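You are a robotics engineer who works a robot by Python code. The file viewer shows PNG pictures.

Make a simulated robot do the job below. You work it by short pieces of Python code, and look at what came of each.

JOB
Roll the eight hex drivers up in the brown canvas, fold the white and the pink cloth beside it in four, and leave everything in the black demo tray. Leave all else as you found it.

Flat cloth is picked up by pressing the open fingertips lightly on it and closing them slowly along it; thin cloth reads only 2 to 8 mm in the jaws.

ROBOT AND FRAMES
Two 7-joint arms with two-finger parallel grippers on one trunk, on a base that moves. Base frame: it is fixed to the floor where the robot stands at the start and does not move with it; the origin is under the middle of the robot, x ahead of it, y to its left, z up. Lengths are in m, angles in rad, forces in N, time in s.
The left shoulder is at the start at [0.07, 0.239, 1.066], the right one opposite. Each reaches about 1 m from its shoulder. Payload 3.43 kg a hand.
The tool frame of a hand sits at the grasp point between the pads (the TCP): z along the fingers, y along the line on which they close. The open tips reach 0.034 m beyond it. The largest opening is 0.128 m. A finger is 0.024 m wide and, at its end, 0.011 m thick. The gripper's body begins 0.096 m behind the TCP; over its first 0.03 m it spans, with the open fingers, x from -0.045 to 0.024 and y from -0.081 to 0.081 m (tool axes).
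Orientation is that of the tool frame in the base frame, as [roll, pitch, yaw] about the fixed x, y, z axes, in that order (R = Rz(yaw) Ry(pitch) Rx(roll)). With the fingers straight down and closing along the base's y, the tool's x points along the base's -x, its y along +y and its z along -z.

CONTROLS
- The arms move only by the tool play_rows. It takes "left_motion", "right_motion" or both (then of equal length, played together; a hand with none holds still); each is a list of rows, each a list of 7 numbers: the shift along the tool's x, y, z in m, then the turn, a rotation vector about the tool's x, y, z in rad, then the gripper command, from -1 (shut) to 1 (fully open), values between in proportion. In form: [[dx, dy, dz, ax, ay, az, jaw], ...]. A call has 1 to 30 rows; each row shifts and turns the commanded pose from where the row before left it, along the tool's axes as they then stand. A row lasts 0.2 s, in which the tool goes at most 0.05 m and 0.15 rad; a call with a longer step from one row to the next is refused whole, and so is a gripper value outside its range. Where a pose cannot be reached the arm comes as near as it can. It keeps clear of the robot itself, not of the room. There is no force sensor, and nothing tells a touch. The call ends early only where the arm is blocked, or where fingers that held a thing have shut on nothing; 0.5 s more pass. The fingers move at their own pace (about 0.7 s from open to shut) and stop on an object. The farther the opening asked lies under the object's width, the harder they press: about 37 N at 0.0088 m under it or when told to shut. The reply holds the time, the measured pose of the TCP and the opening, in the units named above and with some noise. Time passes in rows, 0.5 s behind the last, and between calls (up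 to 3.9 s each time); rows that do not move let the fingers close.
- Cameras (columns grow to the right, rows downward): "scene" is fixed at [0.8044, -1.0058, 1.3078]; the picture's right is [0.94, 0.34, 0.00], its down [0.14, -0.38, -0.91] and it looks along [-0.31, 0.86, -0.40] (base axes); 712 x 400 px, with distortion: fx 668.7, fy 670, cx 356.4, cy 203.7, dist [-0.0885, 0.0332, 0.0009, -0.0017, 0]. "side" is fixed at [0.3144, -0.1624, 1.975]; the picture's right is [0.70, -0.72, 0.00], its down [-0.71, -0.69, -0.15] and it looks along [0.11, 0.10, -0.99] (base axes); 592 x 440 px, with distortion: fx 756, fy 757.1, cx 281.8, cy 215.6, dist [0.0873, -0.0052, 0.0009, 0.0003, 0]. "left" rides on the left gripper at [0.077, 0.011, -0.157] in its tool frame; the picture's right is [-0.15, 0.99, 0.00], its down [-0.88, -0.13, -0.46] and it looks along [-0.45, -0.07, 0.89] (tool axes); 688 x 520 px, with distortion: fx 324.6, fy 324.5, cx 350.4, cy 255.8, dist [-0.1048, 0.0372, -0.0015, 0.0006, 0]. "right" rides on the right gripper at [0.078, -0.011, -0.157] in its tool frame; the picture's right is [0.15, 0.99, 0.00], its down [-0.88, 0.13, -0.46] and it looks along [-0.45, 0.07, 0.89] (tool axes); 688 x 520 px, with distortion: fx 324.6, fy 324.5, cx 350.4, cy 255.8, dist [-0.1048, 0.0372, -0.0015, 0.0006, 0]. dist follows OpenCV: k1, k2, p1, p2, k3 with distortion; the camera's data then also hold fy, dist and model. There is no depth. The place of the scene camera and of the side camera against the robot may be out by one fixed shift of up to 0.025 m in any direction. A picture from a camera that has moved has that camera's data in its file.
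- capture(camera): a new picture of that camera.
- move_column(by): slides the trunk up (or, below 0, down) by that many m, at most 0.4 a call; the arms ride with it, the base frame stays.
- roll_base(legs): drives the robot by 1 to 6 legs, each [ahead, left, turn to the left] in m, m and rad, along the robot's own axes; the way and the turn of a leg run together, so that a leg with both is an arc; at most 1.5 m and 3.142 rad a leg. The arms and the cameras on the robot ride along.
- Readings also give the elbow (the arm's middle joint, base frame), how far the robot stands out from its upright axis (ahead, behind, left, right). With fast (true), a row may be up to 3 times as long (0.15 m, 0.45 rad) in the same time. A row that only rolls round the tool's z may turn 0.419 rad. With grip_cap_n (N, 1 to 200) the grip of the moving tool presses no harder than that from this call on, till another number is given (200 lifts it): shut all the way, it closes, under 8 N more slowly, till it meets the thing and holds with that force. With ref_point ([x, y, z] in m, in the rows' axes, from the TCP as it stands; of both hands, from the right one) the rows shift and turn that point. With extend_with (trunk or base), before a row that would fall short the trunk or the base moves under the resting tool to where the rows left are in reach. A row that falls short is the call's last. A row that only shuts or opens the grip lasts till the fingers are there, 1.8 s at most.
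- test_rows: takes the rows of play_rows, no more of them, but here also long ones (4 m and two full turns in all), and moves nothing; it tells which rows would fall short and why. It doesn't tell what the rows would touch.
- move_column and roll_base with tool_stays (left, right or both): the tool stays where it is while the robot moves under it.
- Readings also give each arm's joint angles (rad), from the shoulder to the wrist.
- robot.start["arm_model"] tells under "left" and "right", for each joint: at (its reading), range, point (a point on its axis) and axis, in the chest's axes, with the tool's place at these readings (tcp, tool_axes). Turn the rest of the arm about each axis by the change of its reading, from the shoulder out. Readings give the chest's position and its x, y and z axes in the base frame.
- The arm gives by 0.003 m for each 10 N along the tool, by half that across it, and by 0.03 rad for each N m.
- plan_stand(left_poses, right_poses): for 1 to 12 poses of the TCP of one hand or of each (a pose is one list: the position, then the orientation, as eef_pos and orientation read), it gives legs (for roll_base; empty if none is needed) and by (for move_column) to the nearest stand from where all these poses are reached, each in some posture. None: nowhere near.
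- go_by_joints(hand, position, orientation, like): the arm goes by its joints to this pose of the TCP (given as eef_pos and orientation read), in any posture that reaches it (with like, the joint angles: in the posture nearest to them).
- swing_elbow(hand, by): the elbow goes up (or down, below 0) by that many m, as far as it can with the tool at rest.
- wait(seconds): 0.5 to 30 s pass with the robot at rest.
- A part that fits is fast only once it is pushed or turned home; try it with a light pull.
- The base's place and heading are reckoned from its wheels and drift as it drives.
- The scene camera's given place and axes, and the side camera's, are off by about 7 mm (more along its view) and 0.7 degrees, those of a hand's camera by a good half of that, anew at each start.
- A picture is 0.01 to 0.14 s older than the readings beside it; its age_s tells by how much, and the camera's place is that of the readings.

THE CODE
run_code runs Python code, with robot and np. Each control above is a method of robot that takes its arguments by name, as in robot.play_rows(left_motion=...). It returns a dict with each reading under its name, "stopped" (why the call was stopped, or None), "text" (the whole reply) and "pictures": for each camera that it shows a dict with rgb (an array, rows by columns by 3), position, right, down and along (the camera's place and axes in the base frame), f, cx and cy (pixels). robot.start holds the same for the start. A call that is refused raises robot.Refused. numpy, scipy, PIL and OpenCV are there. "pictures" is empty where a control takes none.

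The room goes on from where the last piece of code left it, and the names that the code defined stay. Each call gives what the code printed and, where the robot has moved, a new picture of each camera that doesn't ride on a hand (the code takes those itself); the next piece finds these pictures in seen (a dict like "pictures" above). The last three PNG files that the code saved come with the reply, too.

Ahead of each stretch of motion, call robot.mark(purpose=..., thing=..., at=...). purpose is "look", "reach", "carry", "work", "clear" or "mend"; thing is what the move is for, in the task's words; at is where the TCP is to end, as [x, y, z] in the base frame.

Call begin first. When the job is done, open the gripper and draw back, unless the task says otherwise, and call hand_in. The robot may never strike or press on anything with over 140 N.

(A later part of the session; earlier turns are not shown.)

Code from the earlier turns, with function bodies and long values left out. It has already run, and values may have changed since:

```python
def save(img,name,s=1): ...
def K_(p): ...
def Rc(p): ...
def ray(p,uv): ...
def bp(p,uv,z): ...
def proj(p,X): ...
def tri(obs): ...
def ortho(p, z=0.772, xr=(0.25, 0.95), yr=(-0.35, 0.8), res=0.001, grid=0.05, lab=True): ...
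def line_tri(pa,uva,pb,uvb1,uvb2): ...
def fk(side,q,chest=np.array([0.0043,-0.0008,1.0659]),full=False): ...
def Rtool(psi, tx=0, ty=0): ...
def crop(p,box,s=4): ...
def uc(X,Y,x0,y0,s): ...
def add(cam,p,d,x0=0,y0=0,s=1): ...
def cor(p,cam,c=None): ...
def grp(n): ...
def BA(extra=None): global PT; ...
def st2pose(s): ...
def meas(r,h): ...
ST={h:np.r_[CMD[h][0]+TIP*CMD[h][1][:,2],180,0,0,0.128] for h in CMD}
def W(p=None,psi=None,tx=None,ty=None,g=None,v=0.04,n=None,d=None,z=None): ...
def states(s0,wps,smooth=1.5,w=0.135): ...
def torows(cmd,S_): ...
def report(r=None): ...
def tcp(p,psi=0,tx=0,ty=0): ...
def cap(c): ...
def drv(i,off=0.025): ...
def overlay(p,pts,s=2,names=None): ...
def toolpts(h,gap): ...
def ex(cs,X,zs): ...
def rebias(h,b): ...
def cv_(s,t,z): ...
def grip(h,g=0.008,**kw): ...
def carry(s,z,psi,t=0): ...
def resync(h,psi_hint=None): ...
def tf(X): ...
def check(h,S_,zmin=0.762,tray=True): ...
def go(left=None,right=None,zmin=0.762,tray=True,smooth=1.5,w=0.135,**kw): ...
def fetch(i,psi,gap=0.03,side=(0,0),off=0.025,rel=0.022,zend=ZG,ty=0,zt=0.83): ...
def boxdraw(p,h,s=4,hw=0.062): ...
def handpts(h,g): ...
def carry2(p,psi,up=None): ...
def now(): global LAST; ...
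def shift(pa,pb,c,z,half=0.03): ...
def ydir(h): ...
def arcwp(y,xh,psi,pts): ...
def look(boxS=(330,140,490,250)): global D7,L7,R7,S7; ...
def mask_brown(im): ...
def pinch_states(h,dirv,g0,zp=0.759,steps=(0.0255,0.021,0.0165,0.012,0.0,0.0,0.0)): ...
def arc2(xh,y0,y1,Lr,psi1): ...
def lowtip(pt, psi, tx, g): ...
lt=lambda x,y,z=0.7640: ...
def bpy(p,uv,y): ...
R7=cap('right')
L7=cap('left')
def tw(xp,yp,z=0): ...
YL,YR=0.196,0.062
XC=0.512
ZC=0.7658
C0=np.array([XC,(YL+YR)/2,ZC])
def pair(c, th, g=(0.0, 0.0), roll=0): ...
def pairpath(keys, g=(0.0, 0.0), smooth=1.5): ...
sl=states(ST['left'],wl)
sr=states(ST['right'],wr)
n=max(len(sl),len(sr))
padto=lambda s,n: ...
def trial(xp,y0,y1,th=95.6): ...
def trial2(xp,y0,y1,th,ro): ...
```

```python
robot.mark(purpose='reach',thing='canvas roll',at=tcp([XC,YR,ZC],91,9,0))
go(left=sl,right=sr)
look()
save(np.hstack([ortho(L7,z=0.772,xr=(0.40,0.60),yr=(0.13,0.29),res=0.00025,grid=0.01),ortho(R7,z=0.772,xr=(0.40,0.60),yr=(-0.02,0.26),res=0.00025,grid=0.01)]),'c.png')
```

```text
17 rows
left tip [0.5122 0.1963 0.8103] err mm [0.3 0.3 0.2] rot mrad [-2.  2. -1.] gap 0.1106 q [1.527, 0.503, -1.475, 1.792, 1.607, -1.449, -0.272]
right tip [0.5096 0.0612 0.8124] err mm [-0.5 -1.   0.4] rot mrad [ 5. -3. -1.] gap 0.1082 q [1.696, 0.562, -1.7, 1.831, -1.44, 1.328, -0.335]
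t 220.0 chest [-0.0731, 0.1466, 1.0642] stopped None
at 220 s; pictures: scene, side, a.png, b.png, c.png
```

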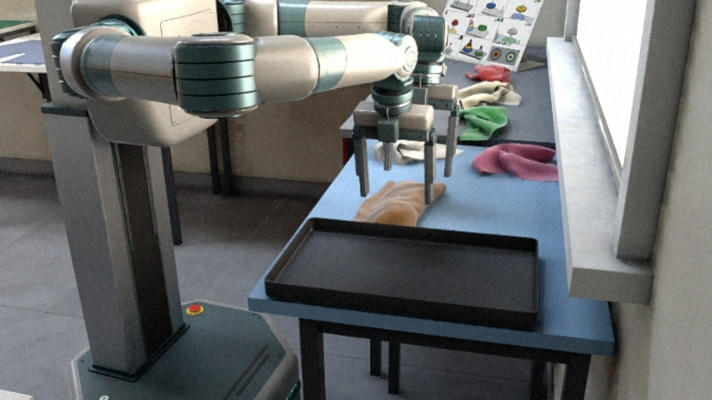

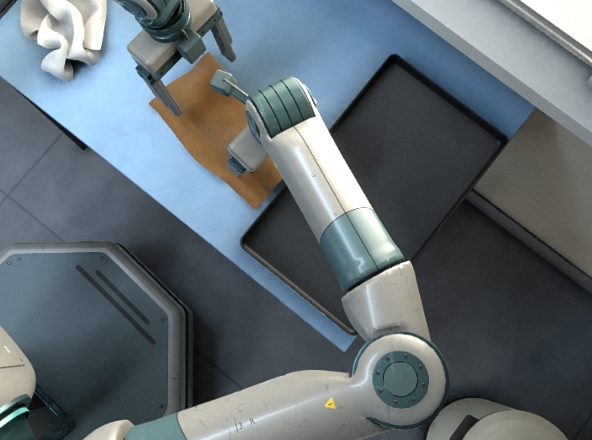

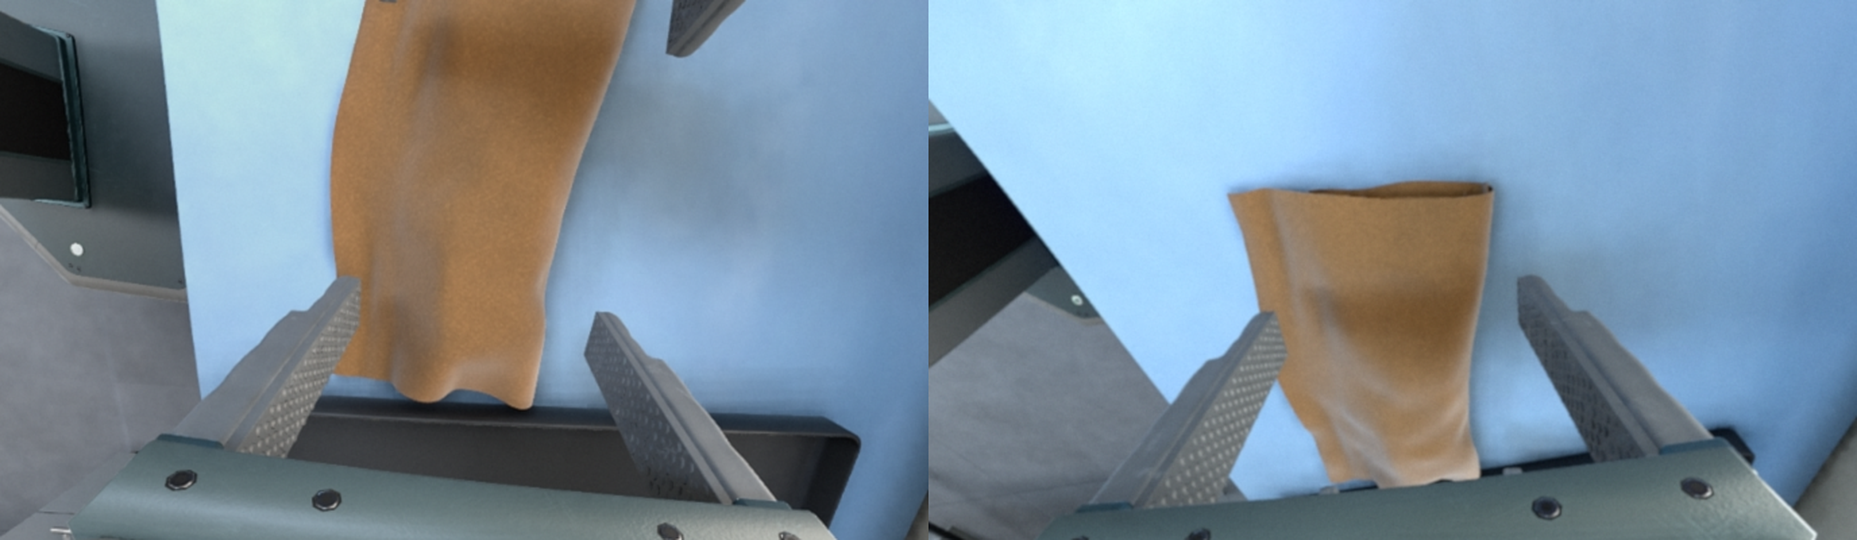

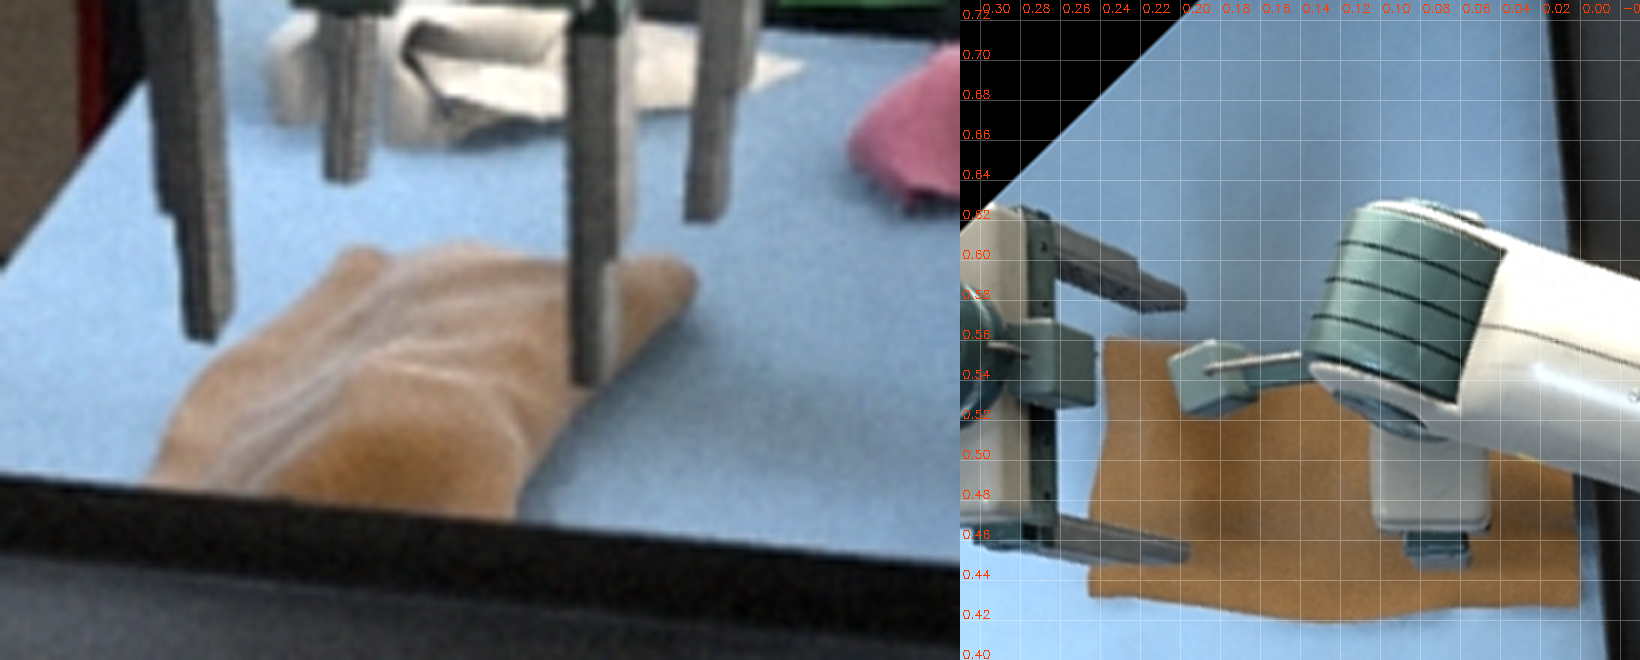

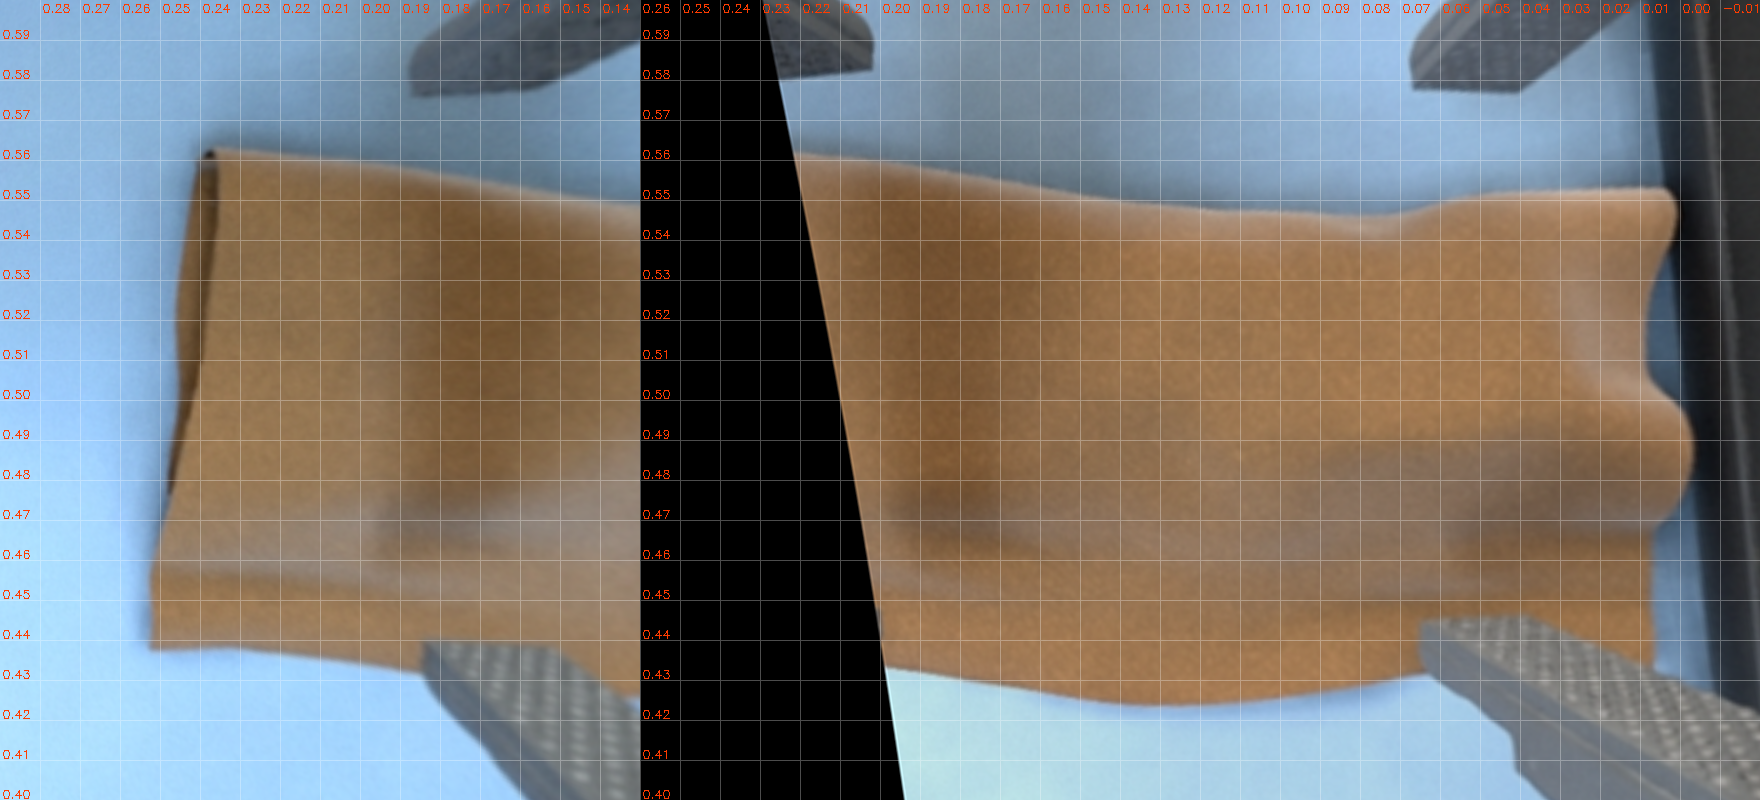

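```python
robot.mark(purpose='reach',thing='canvas roll',at=tcp([XC,YR,ZC],91,9,0))
go(left=[W(p=[XC+0.002,YL,0.785],v=0.02),W(p=[XC+0.002,YL,ZC],v=0.012),W(g=0.09,n=1),W(g=0.075,n=2)],
   right=[W(p=[XC-0.002,YR,0.785],v=0.02),W(p=[XC-0.002,YR,ZC],v=0.012),W(g=0.088,n=1),W(g=0.072,n=2)],smooth=1,grip_cap_n=8,quiet=True)
go(left=[W(g=0.052,n=4,p=[XC,YL,ZC])],right=[W(g=0.052,n=4,p=[XC,YR,ZC])],smooth=0,grip_cap_n=8)
look()
```

```text
4 rows
left tip [0.5122 0.1964 0.7656] err mm [ 0.1  0.1 -0.2] rot mrad [ 7. -2.  2.] gap 0.0528 q [1.484, 0.499, -1.525, 1.791, 1.55, -1.395, -0.272]
right tip [0.5113 0.0611 0.7663] err mm [-0.6 -0.9  0.5] rot mrad [-0.  2. -3.] gap 0.0515 q [1.651, 0.55, -1.754, 1.817, -1.491, 1.267, -0.333]
t 227.4 chest [-0.0732, 0.1466, 1.0612] stopped None
at 229 s; pictures: scene, side, a.png, b.png
```

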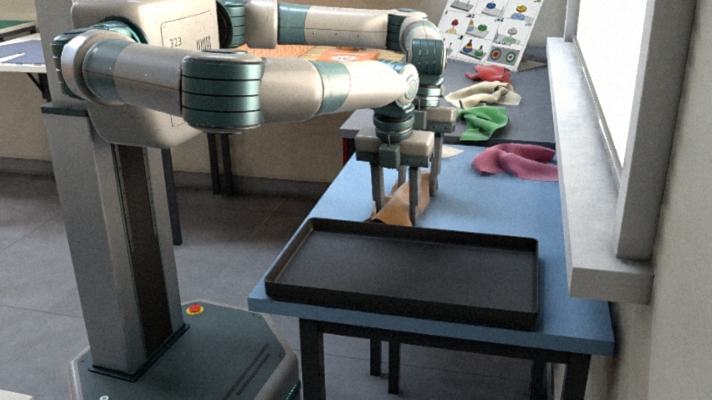

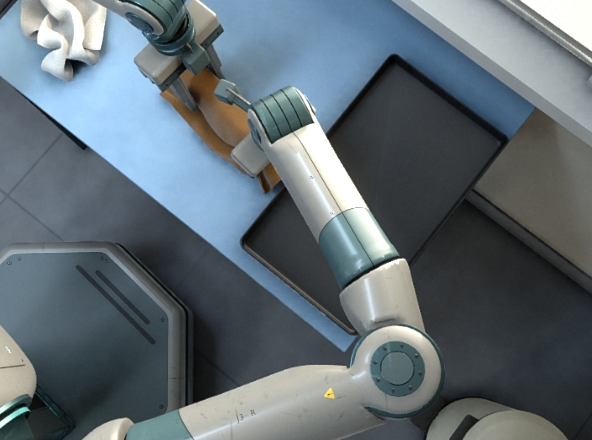

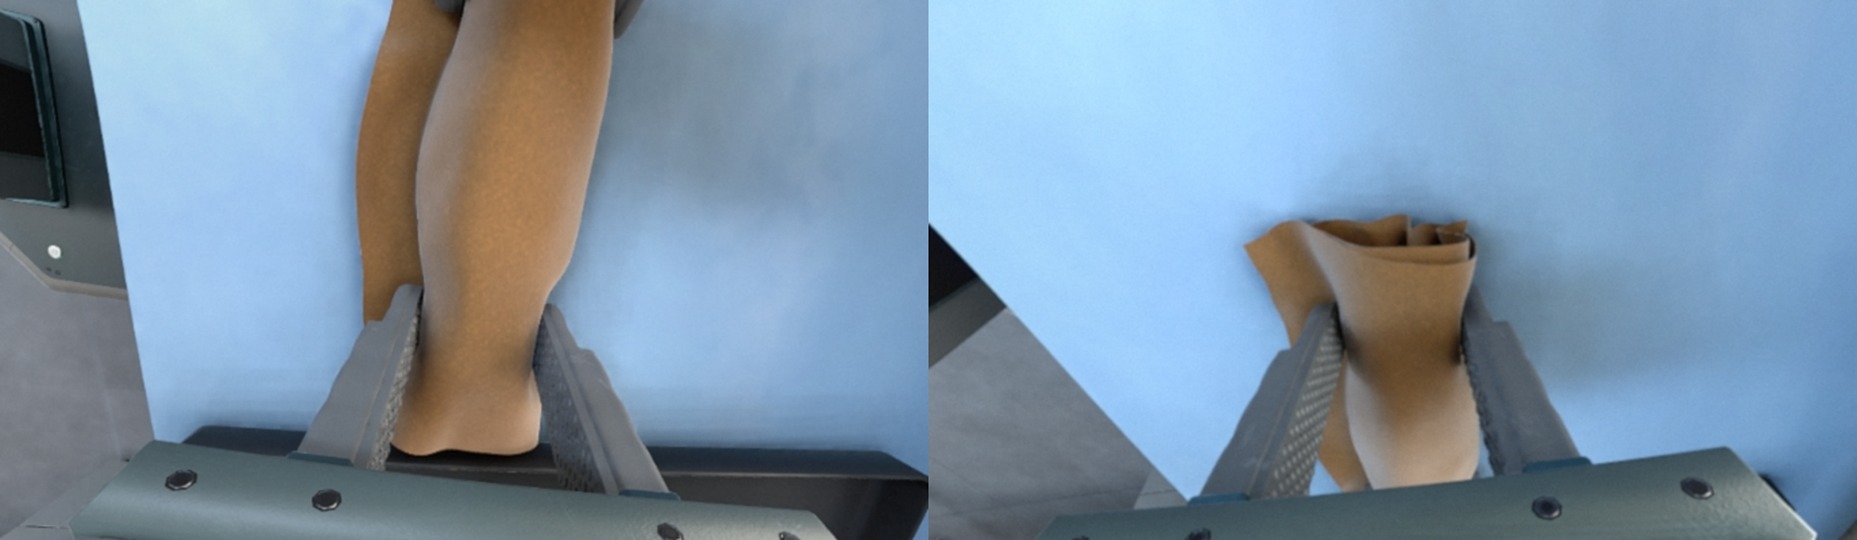

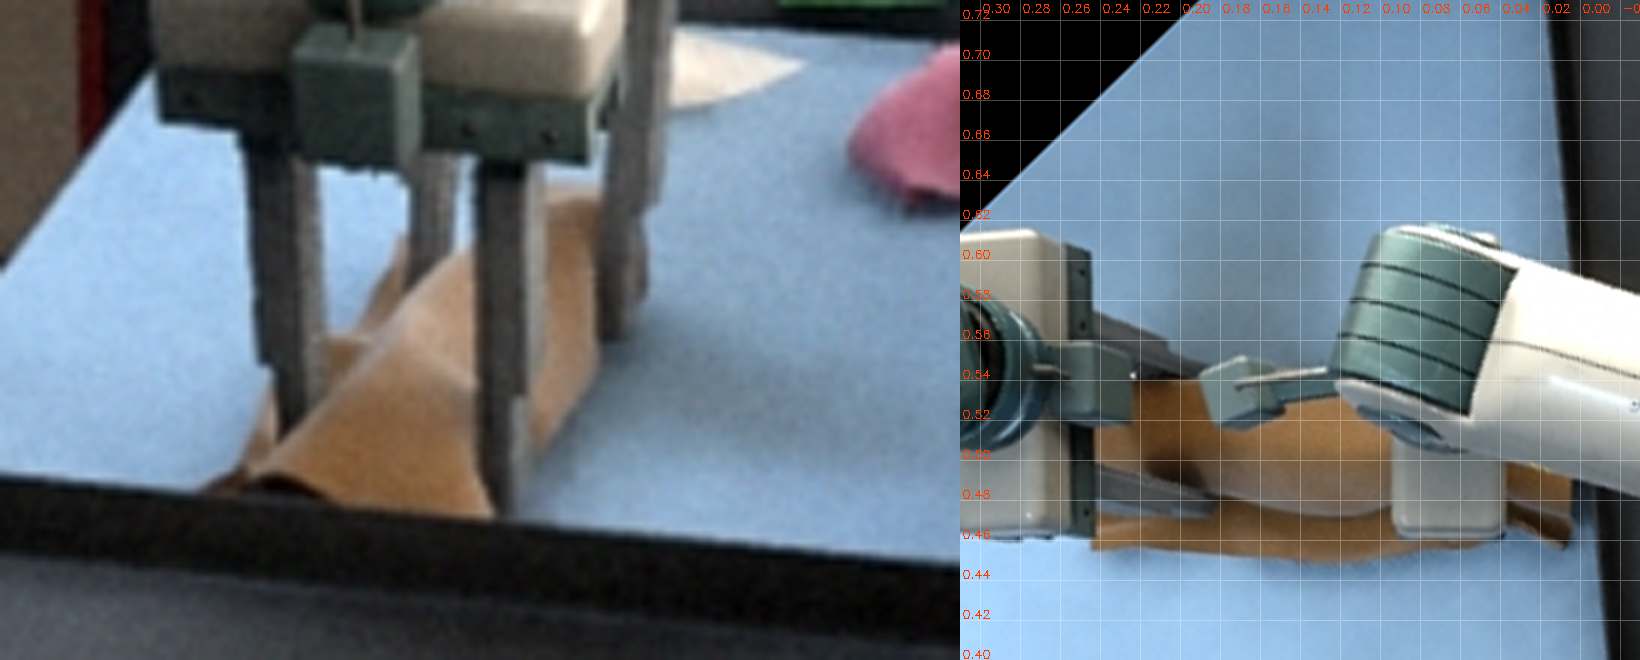

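```python
go(left=[W(g=0.040,n=3),W(n=1)],right=[W(g=0.040,n=3),W(n=1)],smooth=0,grip_cap_n=8)
look()
```

```text
4 rows
left tip [0.512  0.196  0.7656] err mm [ 0.  -0.1 -0.2] rot mrad [ 1. -0. -4.] gap 0.0502 q [1.482, 0.501, -1.524, 1.789, 1.552, -1.393, -0.279]
right tip [0.5118 0.0614 0.7669] err mm [-0.4 -0.6  1.1] rot mrad [-2. -4. -8.] gap 0.0512 q [1.653, 0.55, -1.756, 1.82, -1.497, 1.265, -0.325]
t 234.8 chest [-0.0733, 0.1466, 1.0612] stopped None
at 237 s; pictures: scene, side, a.png, b.png
```

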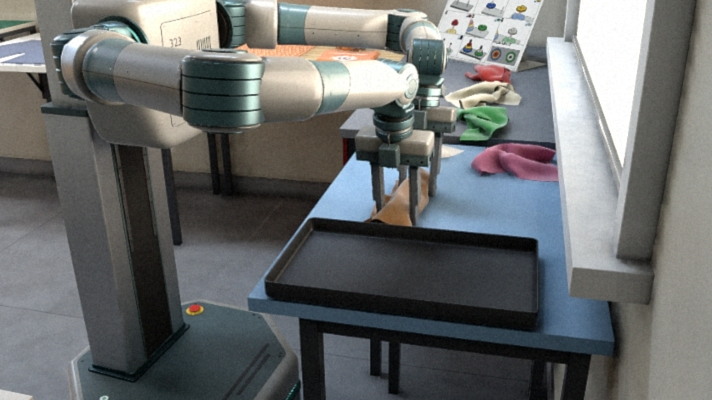

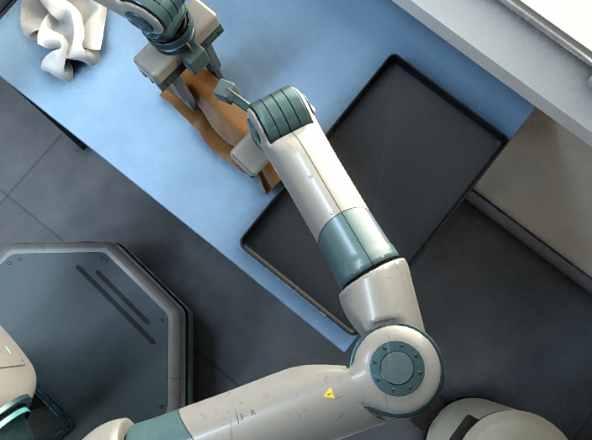

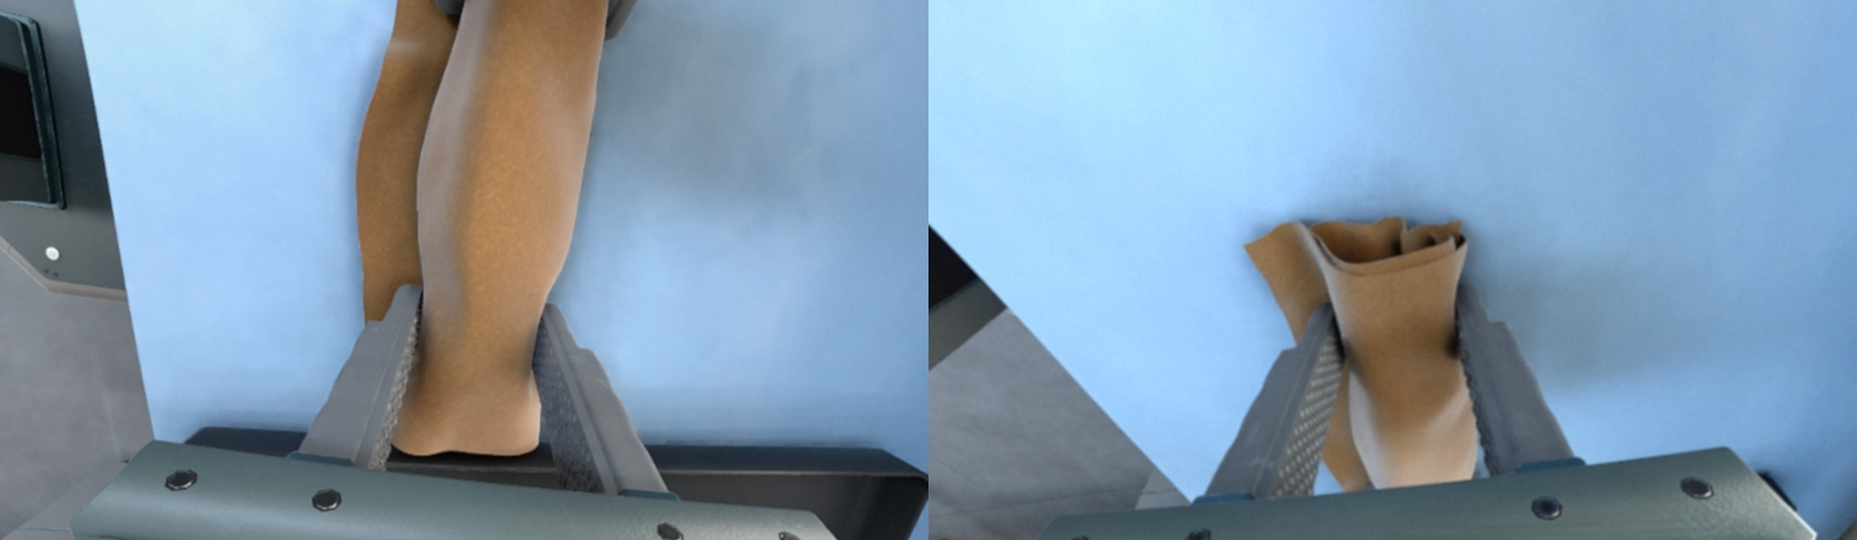

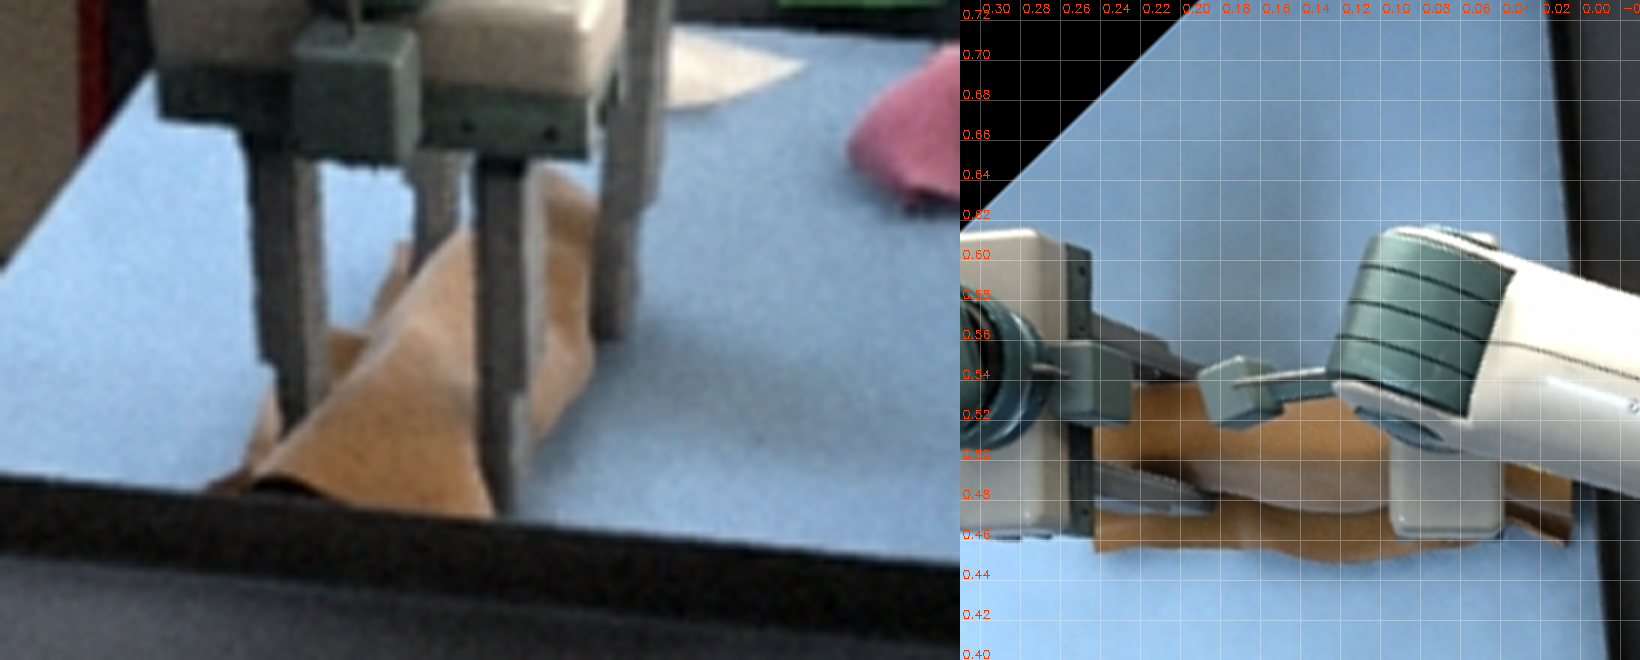

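```python
robot.mark(purpose='carry',thing='canvas roll',at=tcp(pair(tw(0.19,0.07,0.775),95.6,(0.04,0.04),9)['right'][:3],186,-10,8))
pp=pairpath([(C0,0,0,0),(C0+[0,0.003,0.015],0,0,2),(C0+[0,0.006,0.06],0,0,3)],g=(0.025,0.025))
go(left=pp['left'],right=pp['right'],grip_cap_n=9)
look(boxS=(330,110,490,230))
```

```text
STOPPED time: 238.7
left_eef_pos: [0.5117, 0.2087, 0.8564]
left_orientation: [-3.136, 0.209, 1.588]
left_finger_gap: 0.032
left_joint angles: [1.553, 0.511, -1.468, 1.796, 1.634, -1.464, -0.276]
left_elbow: [0.38, 0.569, 1.058]
right_eef_pos: [0.5109, 0.0616, 0.8572]
right_orientation: [3.138, -0.159, 1.586]
right_finger_gap: 0.0389
right_joint angles: [1.724, 0.545, -1.7, 1.817, -1.412, 1.34, -0.332]
right_elbow: [0.373, -0.286, 1.116]
left joints allow a turn about the tool's z of: [2.618, -3.316]
right joints allow a turn about the tool's z of: [3.665, -2.618]
trunk travel left (down, up): [-0.542, 0.398]
robot x, y, heading: [-0.078, 0.1439, 0.005]
stands out: [0.66, 0.3, 0.49, 0.5]
chest position: [-0.0733, 0.1467, 1.0612]
chest axes: [[1.0, 0.0035, -0.0044], [-0.0035, 1.0, 0.0], [0.0044, 0.0, 1.0]]
stopped in row 7 (left hand): the held thing left the tool; the commanded pose is now the measured one
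left tip [0.5116 0.2016 0.8231] err mm [-0.3 -0.4 -2.7] rot mrad [ 0.  2. -1.] gap 0.032 q [1.553, 0.511, -1.468, 1.796, 1.634, -1.464, -0.276]
right tip [0.5109 0.067  0.8236] err mm [-1.1 -1.1 -2.2] rot mrad [ 2. -1. -3.] gap 0.0389 q [1.724, 0.545, -1.7, 1.817, -1.412, 1.34, -0.332]
t 238.7 chest [-0.0733, 0.1467, 1.0612] stopped stopped in row 7 (left hand): the held thing left the tool; the commanded pose is now the measured one
Traceback (most recent call last):
  File "code87", line 3, in <module>
    go(left=pp['left'],right=pp['right'],grip_cap_n=9)
    ~~^^^^^^^^^^^^^^^^^^^^^^^^^^^^^^^^^^^^^^^^^^^^^^^^
  File "code16", line 42, in go
    return _go(**SS,**kw)
  File "code6", line 60, in go
    print('STOPPED',r['text']); report(); raise RuntimeError('stopped')
                                          ^^^^^^^^^^^^^^^^^^^^^^^^^^^^^
RuntimeError: stopped
at 239 s; pictures: scene, side
```

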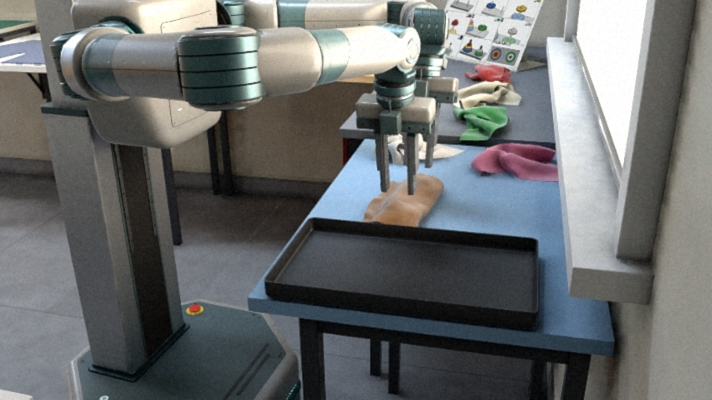

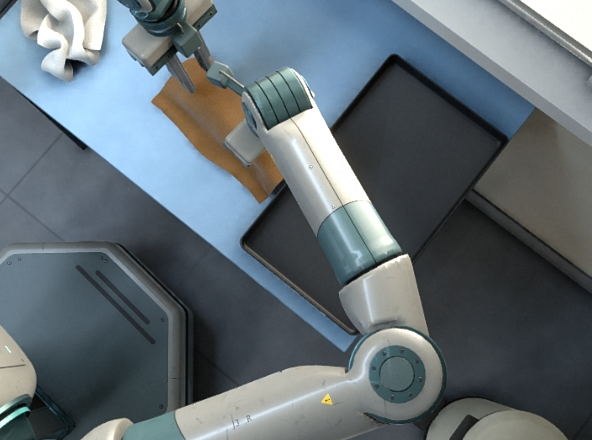

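```python
resync('left');resync('right')
look()
save(np.hstack([ortho(L7,z=0.772,xr=(0.40,0.60),yr=(0.13,0.29),res=0.00025,grid=0.01),ortho(R7,z=0.772,xr=(0.40,0.60),yr=(-0.02,0.26),res=0.00025,grid=0.01)]),'c.png')
r=robot.capture(camera='left'); print(r['text'][:600])
```

```text
left [  0.5116   0.2016   0.8231  90.9521 -11.9785   0.1167   0.025 ]
right [ 0.5109  0.067   0.8236 90.8547  9.1121 -0.0682  0.025 ]
taken
at 240 s; pictures: a.png, b.png, c.png
```

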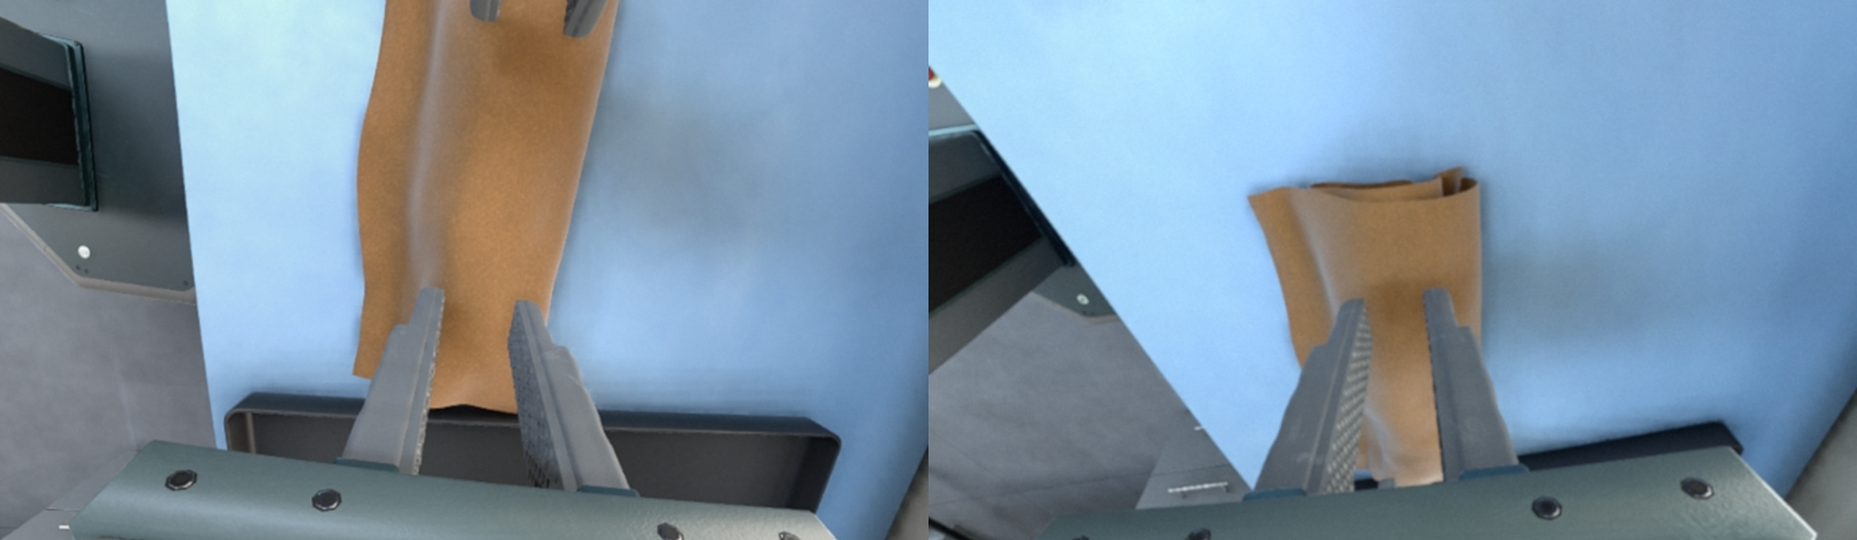

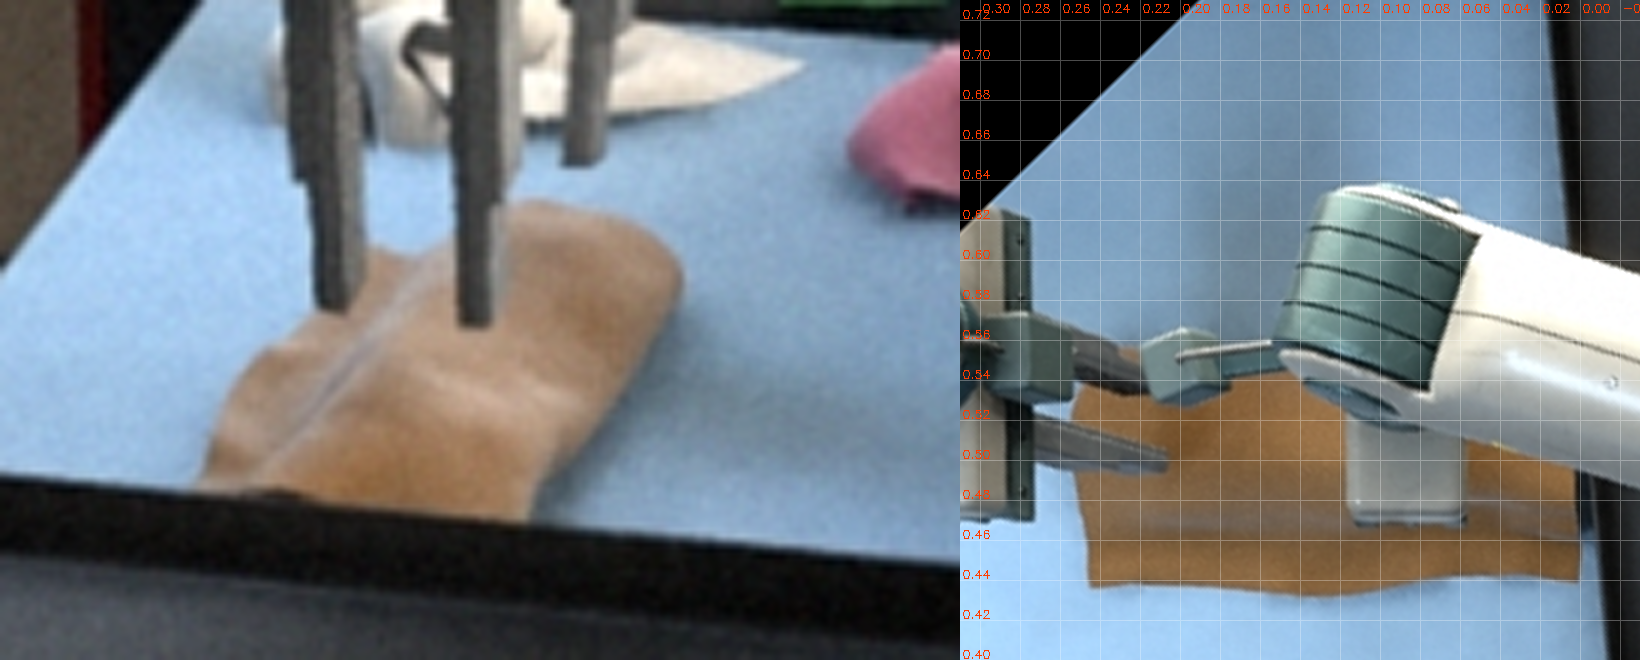

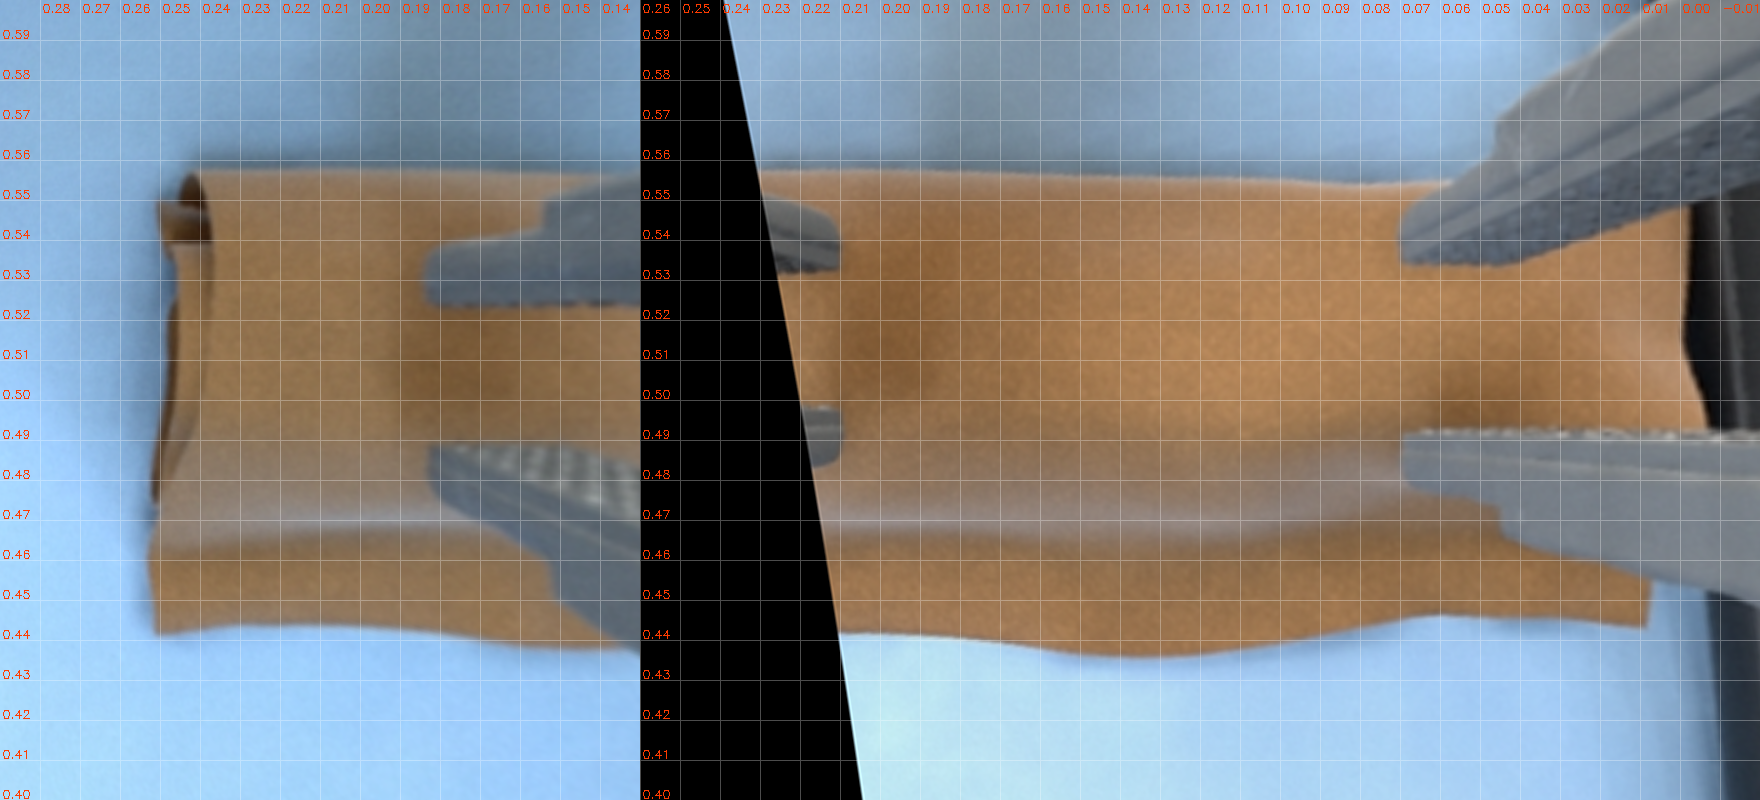

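```python
YL,YR=0.190,0.064; XC=0.5125; ZC=0.765
C0=np.array([XC,(YL+YR)/2,ZC]); HALF=(YL-YR)/2
ST['left'][6]=0.032; ST['right'][6]=0.039
robot.mark(purpose='mend',thing='canvas roll',at=tcp([XC,YR,ZC],91,9,0))
mk=lambda y,tx:[W(p=[XC,y,0.815],psi=91,tx=tx,ty=0,g=0.113,n=3),W(z=0.785,v=0.02),W(z=ZC,v=0.012),W(g=0.09,n=1),W(g=0.07,n=2),W(g=0.055,n=2)]
go(left=mk(YL,-12),right=mk(YR,9),smooth=1,grip_cap_n=15,quiet=True)
r=go(left=[W(g=0.0,n=1)],right=[W(g=0.0,n=1)],smooth=0,grip_cap_n=15)
look()
```

```text
1 rows
left tip [0.5123 0.1896 0.7659] err mm [-0.1 -0.4  0.9] rot mrad [ 0.  3. -4.] gap 0.0323 q [1.466, 0.487, -1.501, 1.778, 1.543, -1.408, -0.278]
right tip [0.5131 0.0638 0.7663] err mm [ 0.5 -0.2  1.3] rot mrad [-0. -3. -3.] gap 0.0261 q [1.635, 0.546, -1.731, 1.812, -1.506, 1.283, -0.333]
t 247.2 chest [-0.0736, 0.1465, 1.0613] stopped None
at 249 s; pictures: scene, side, a.png, b.png
```

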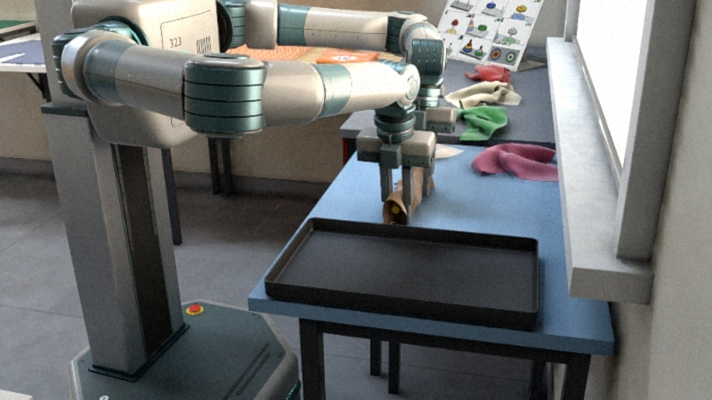

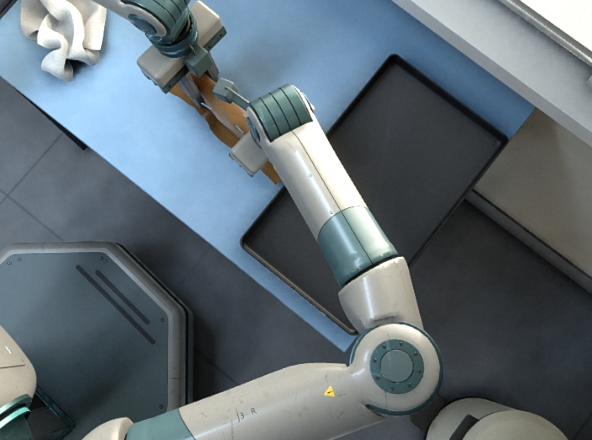

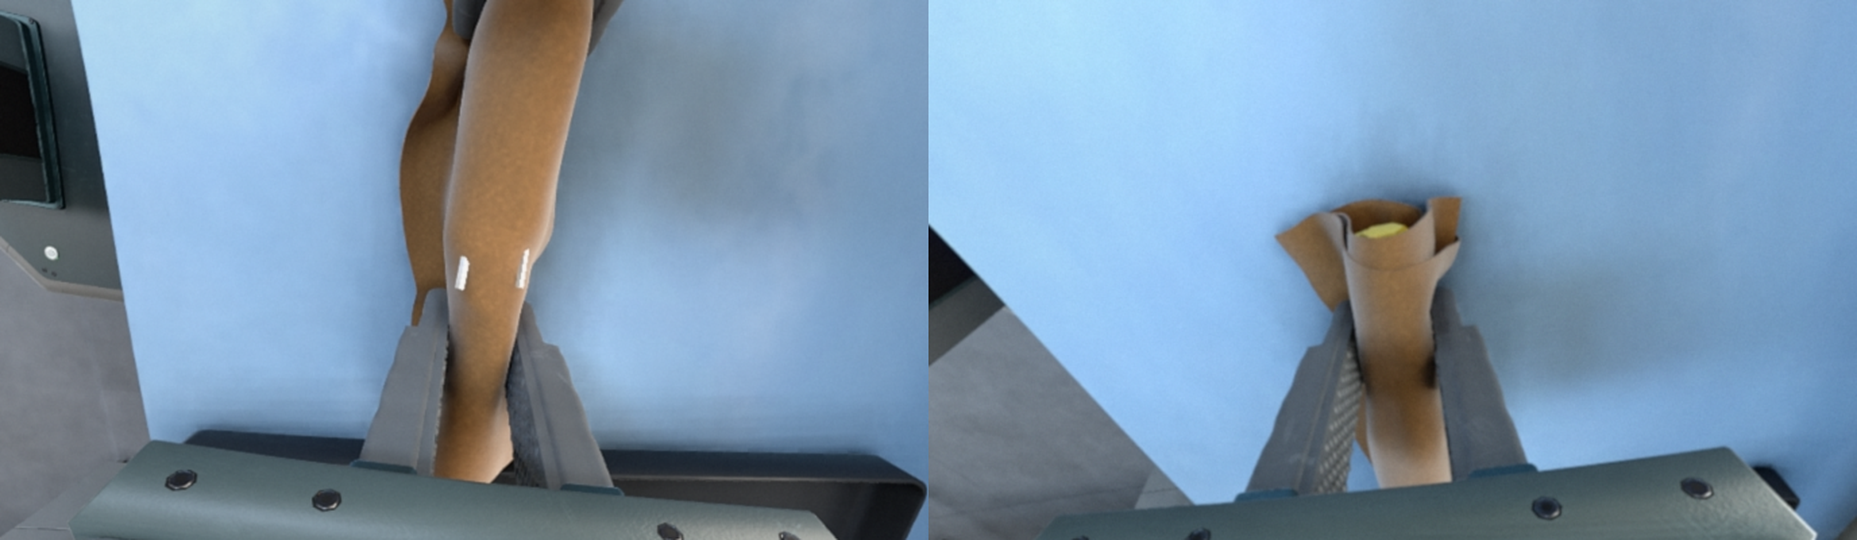

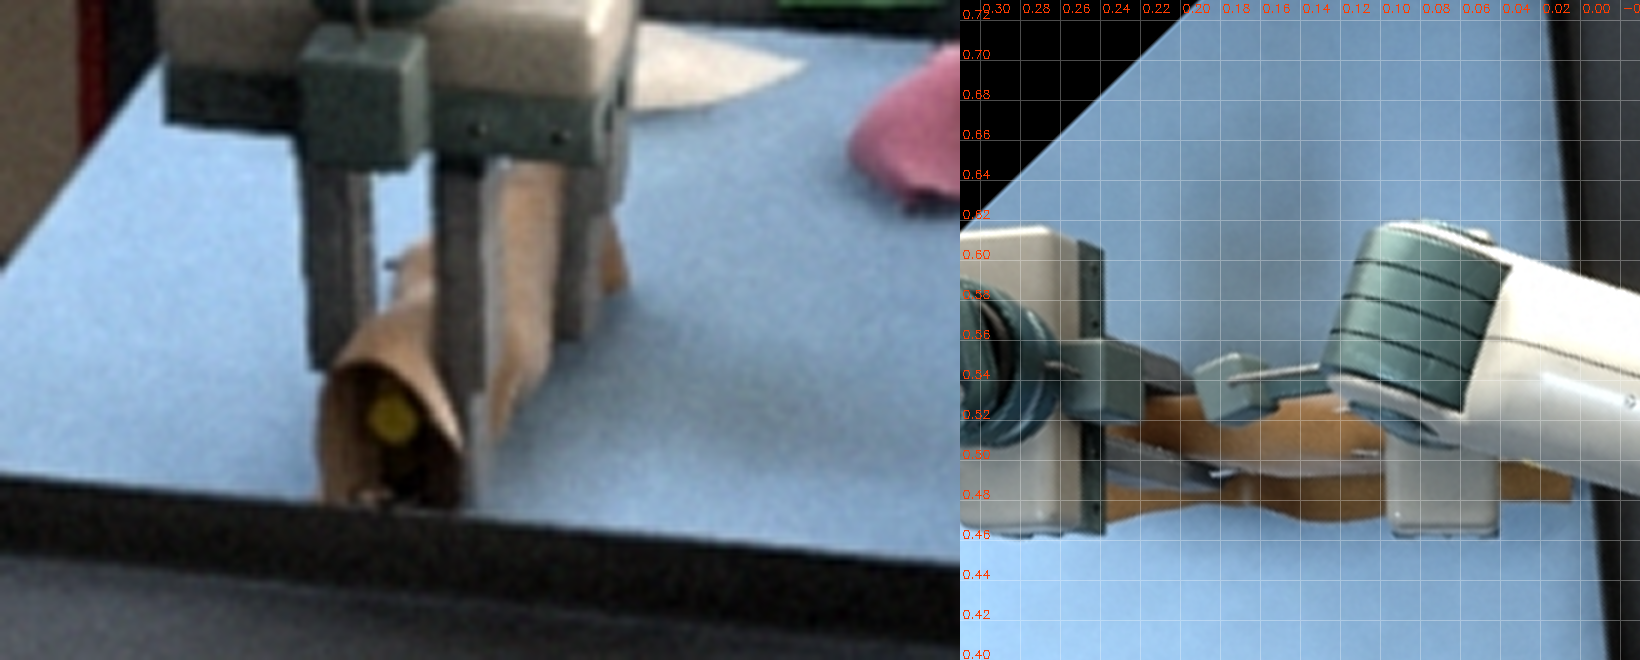

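```python
R8=cap('right');L8=cap('left');D8=cap('side');S8=cap('scene')
save(np.hstack([crop(R8,(270,0,470,360),3),np.pad(crop(L8,(240,120,440,380),4),((0,40),(0,0),(0,0)))]),'a.png')
save(np.hstack([crop(D8,(160,60,300,200),6),crop(S8,(365,160,445,230),12)]),'b.png')
```

```text
at 253 s; pictures: a.png, b.png
```

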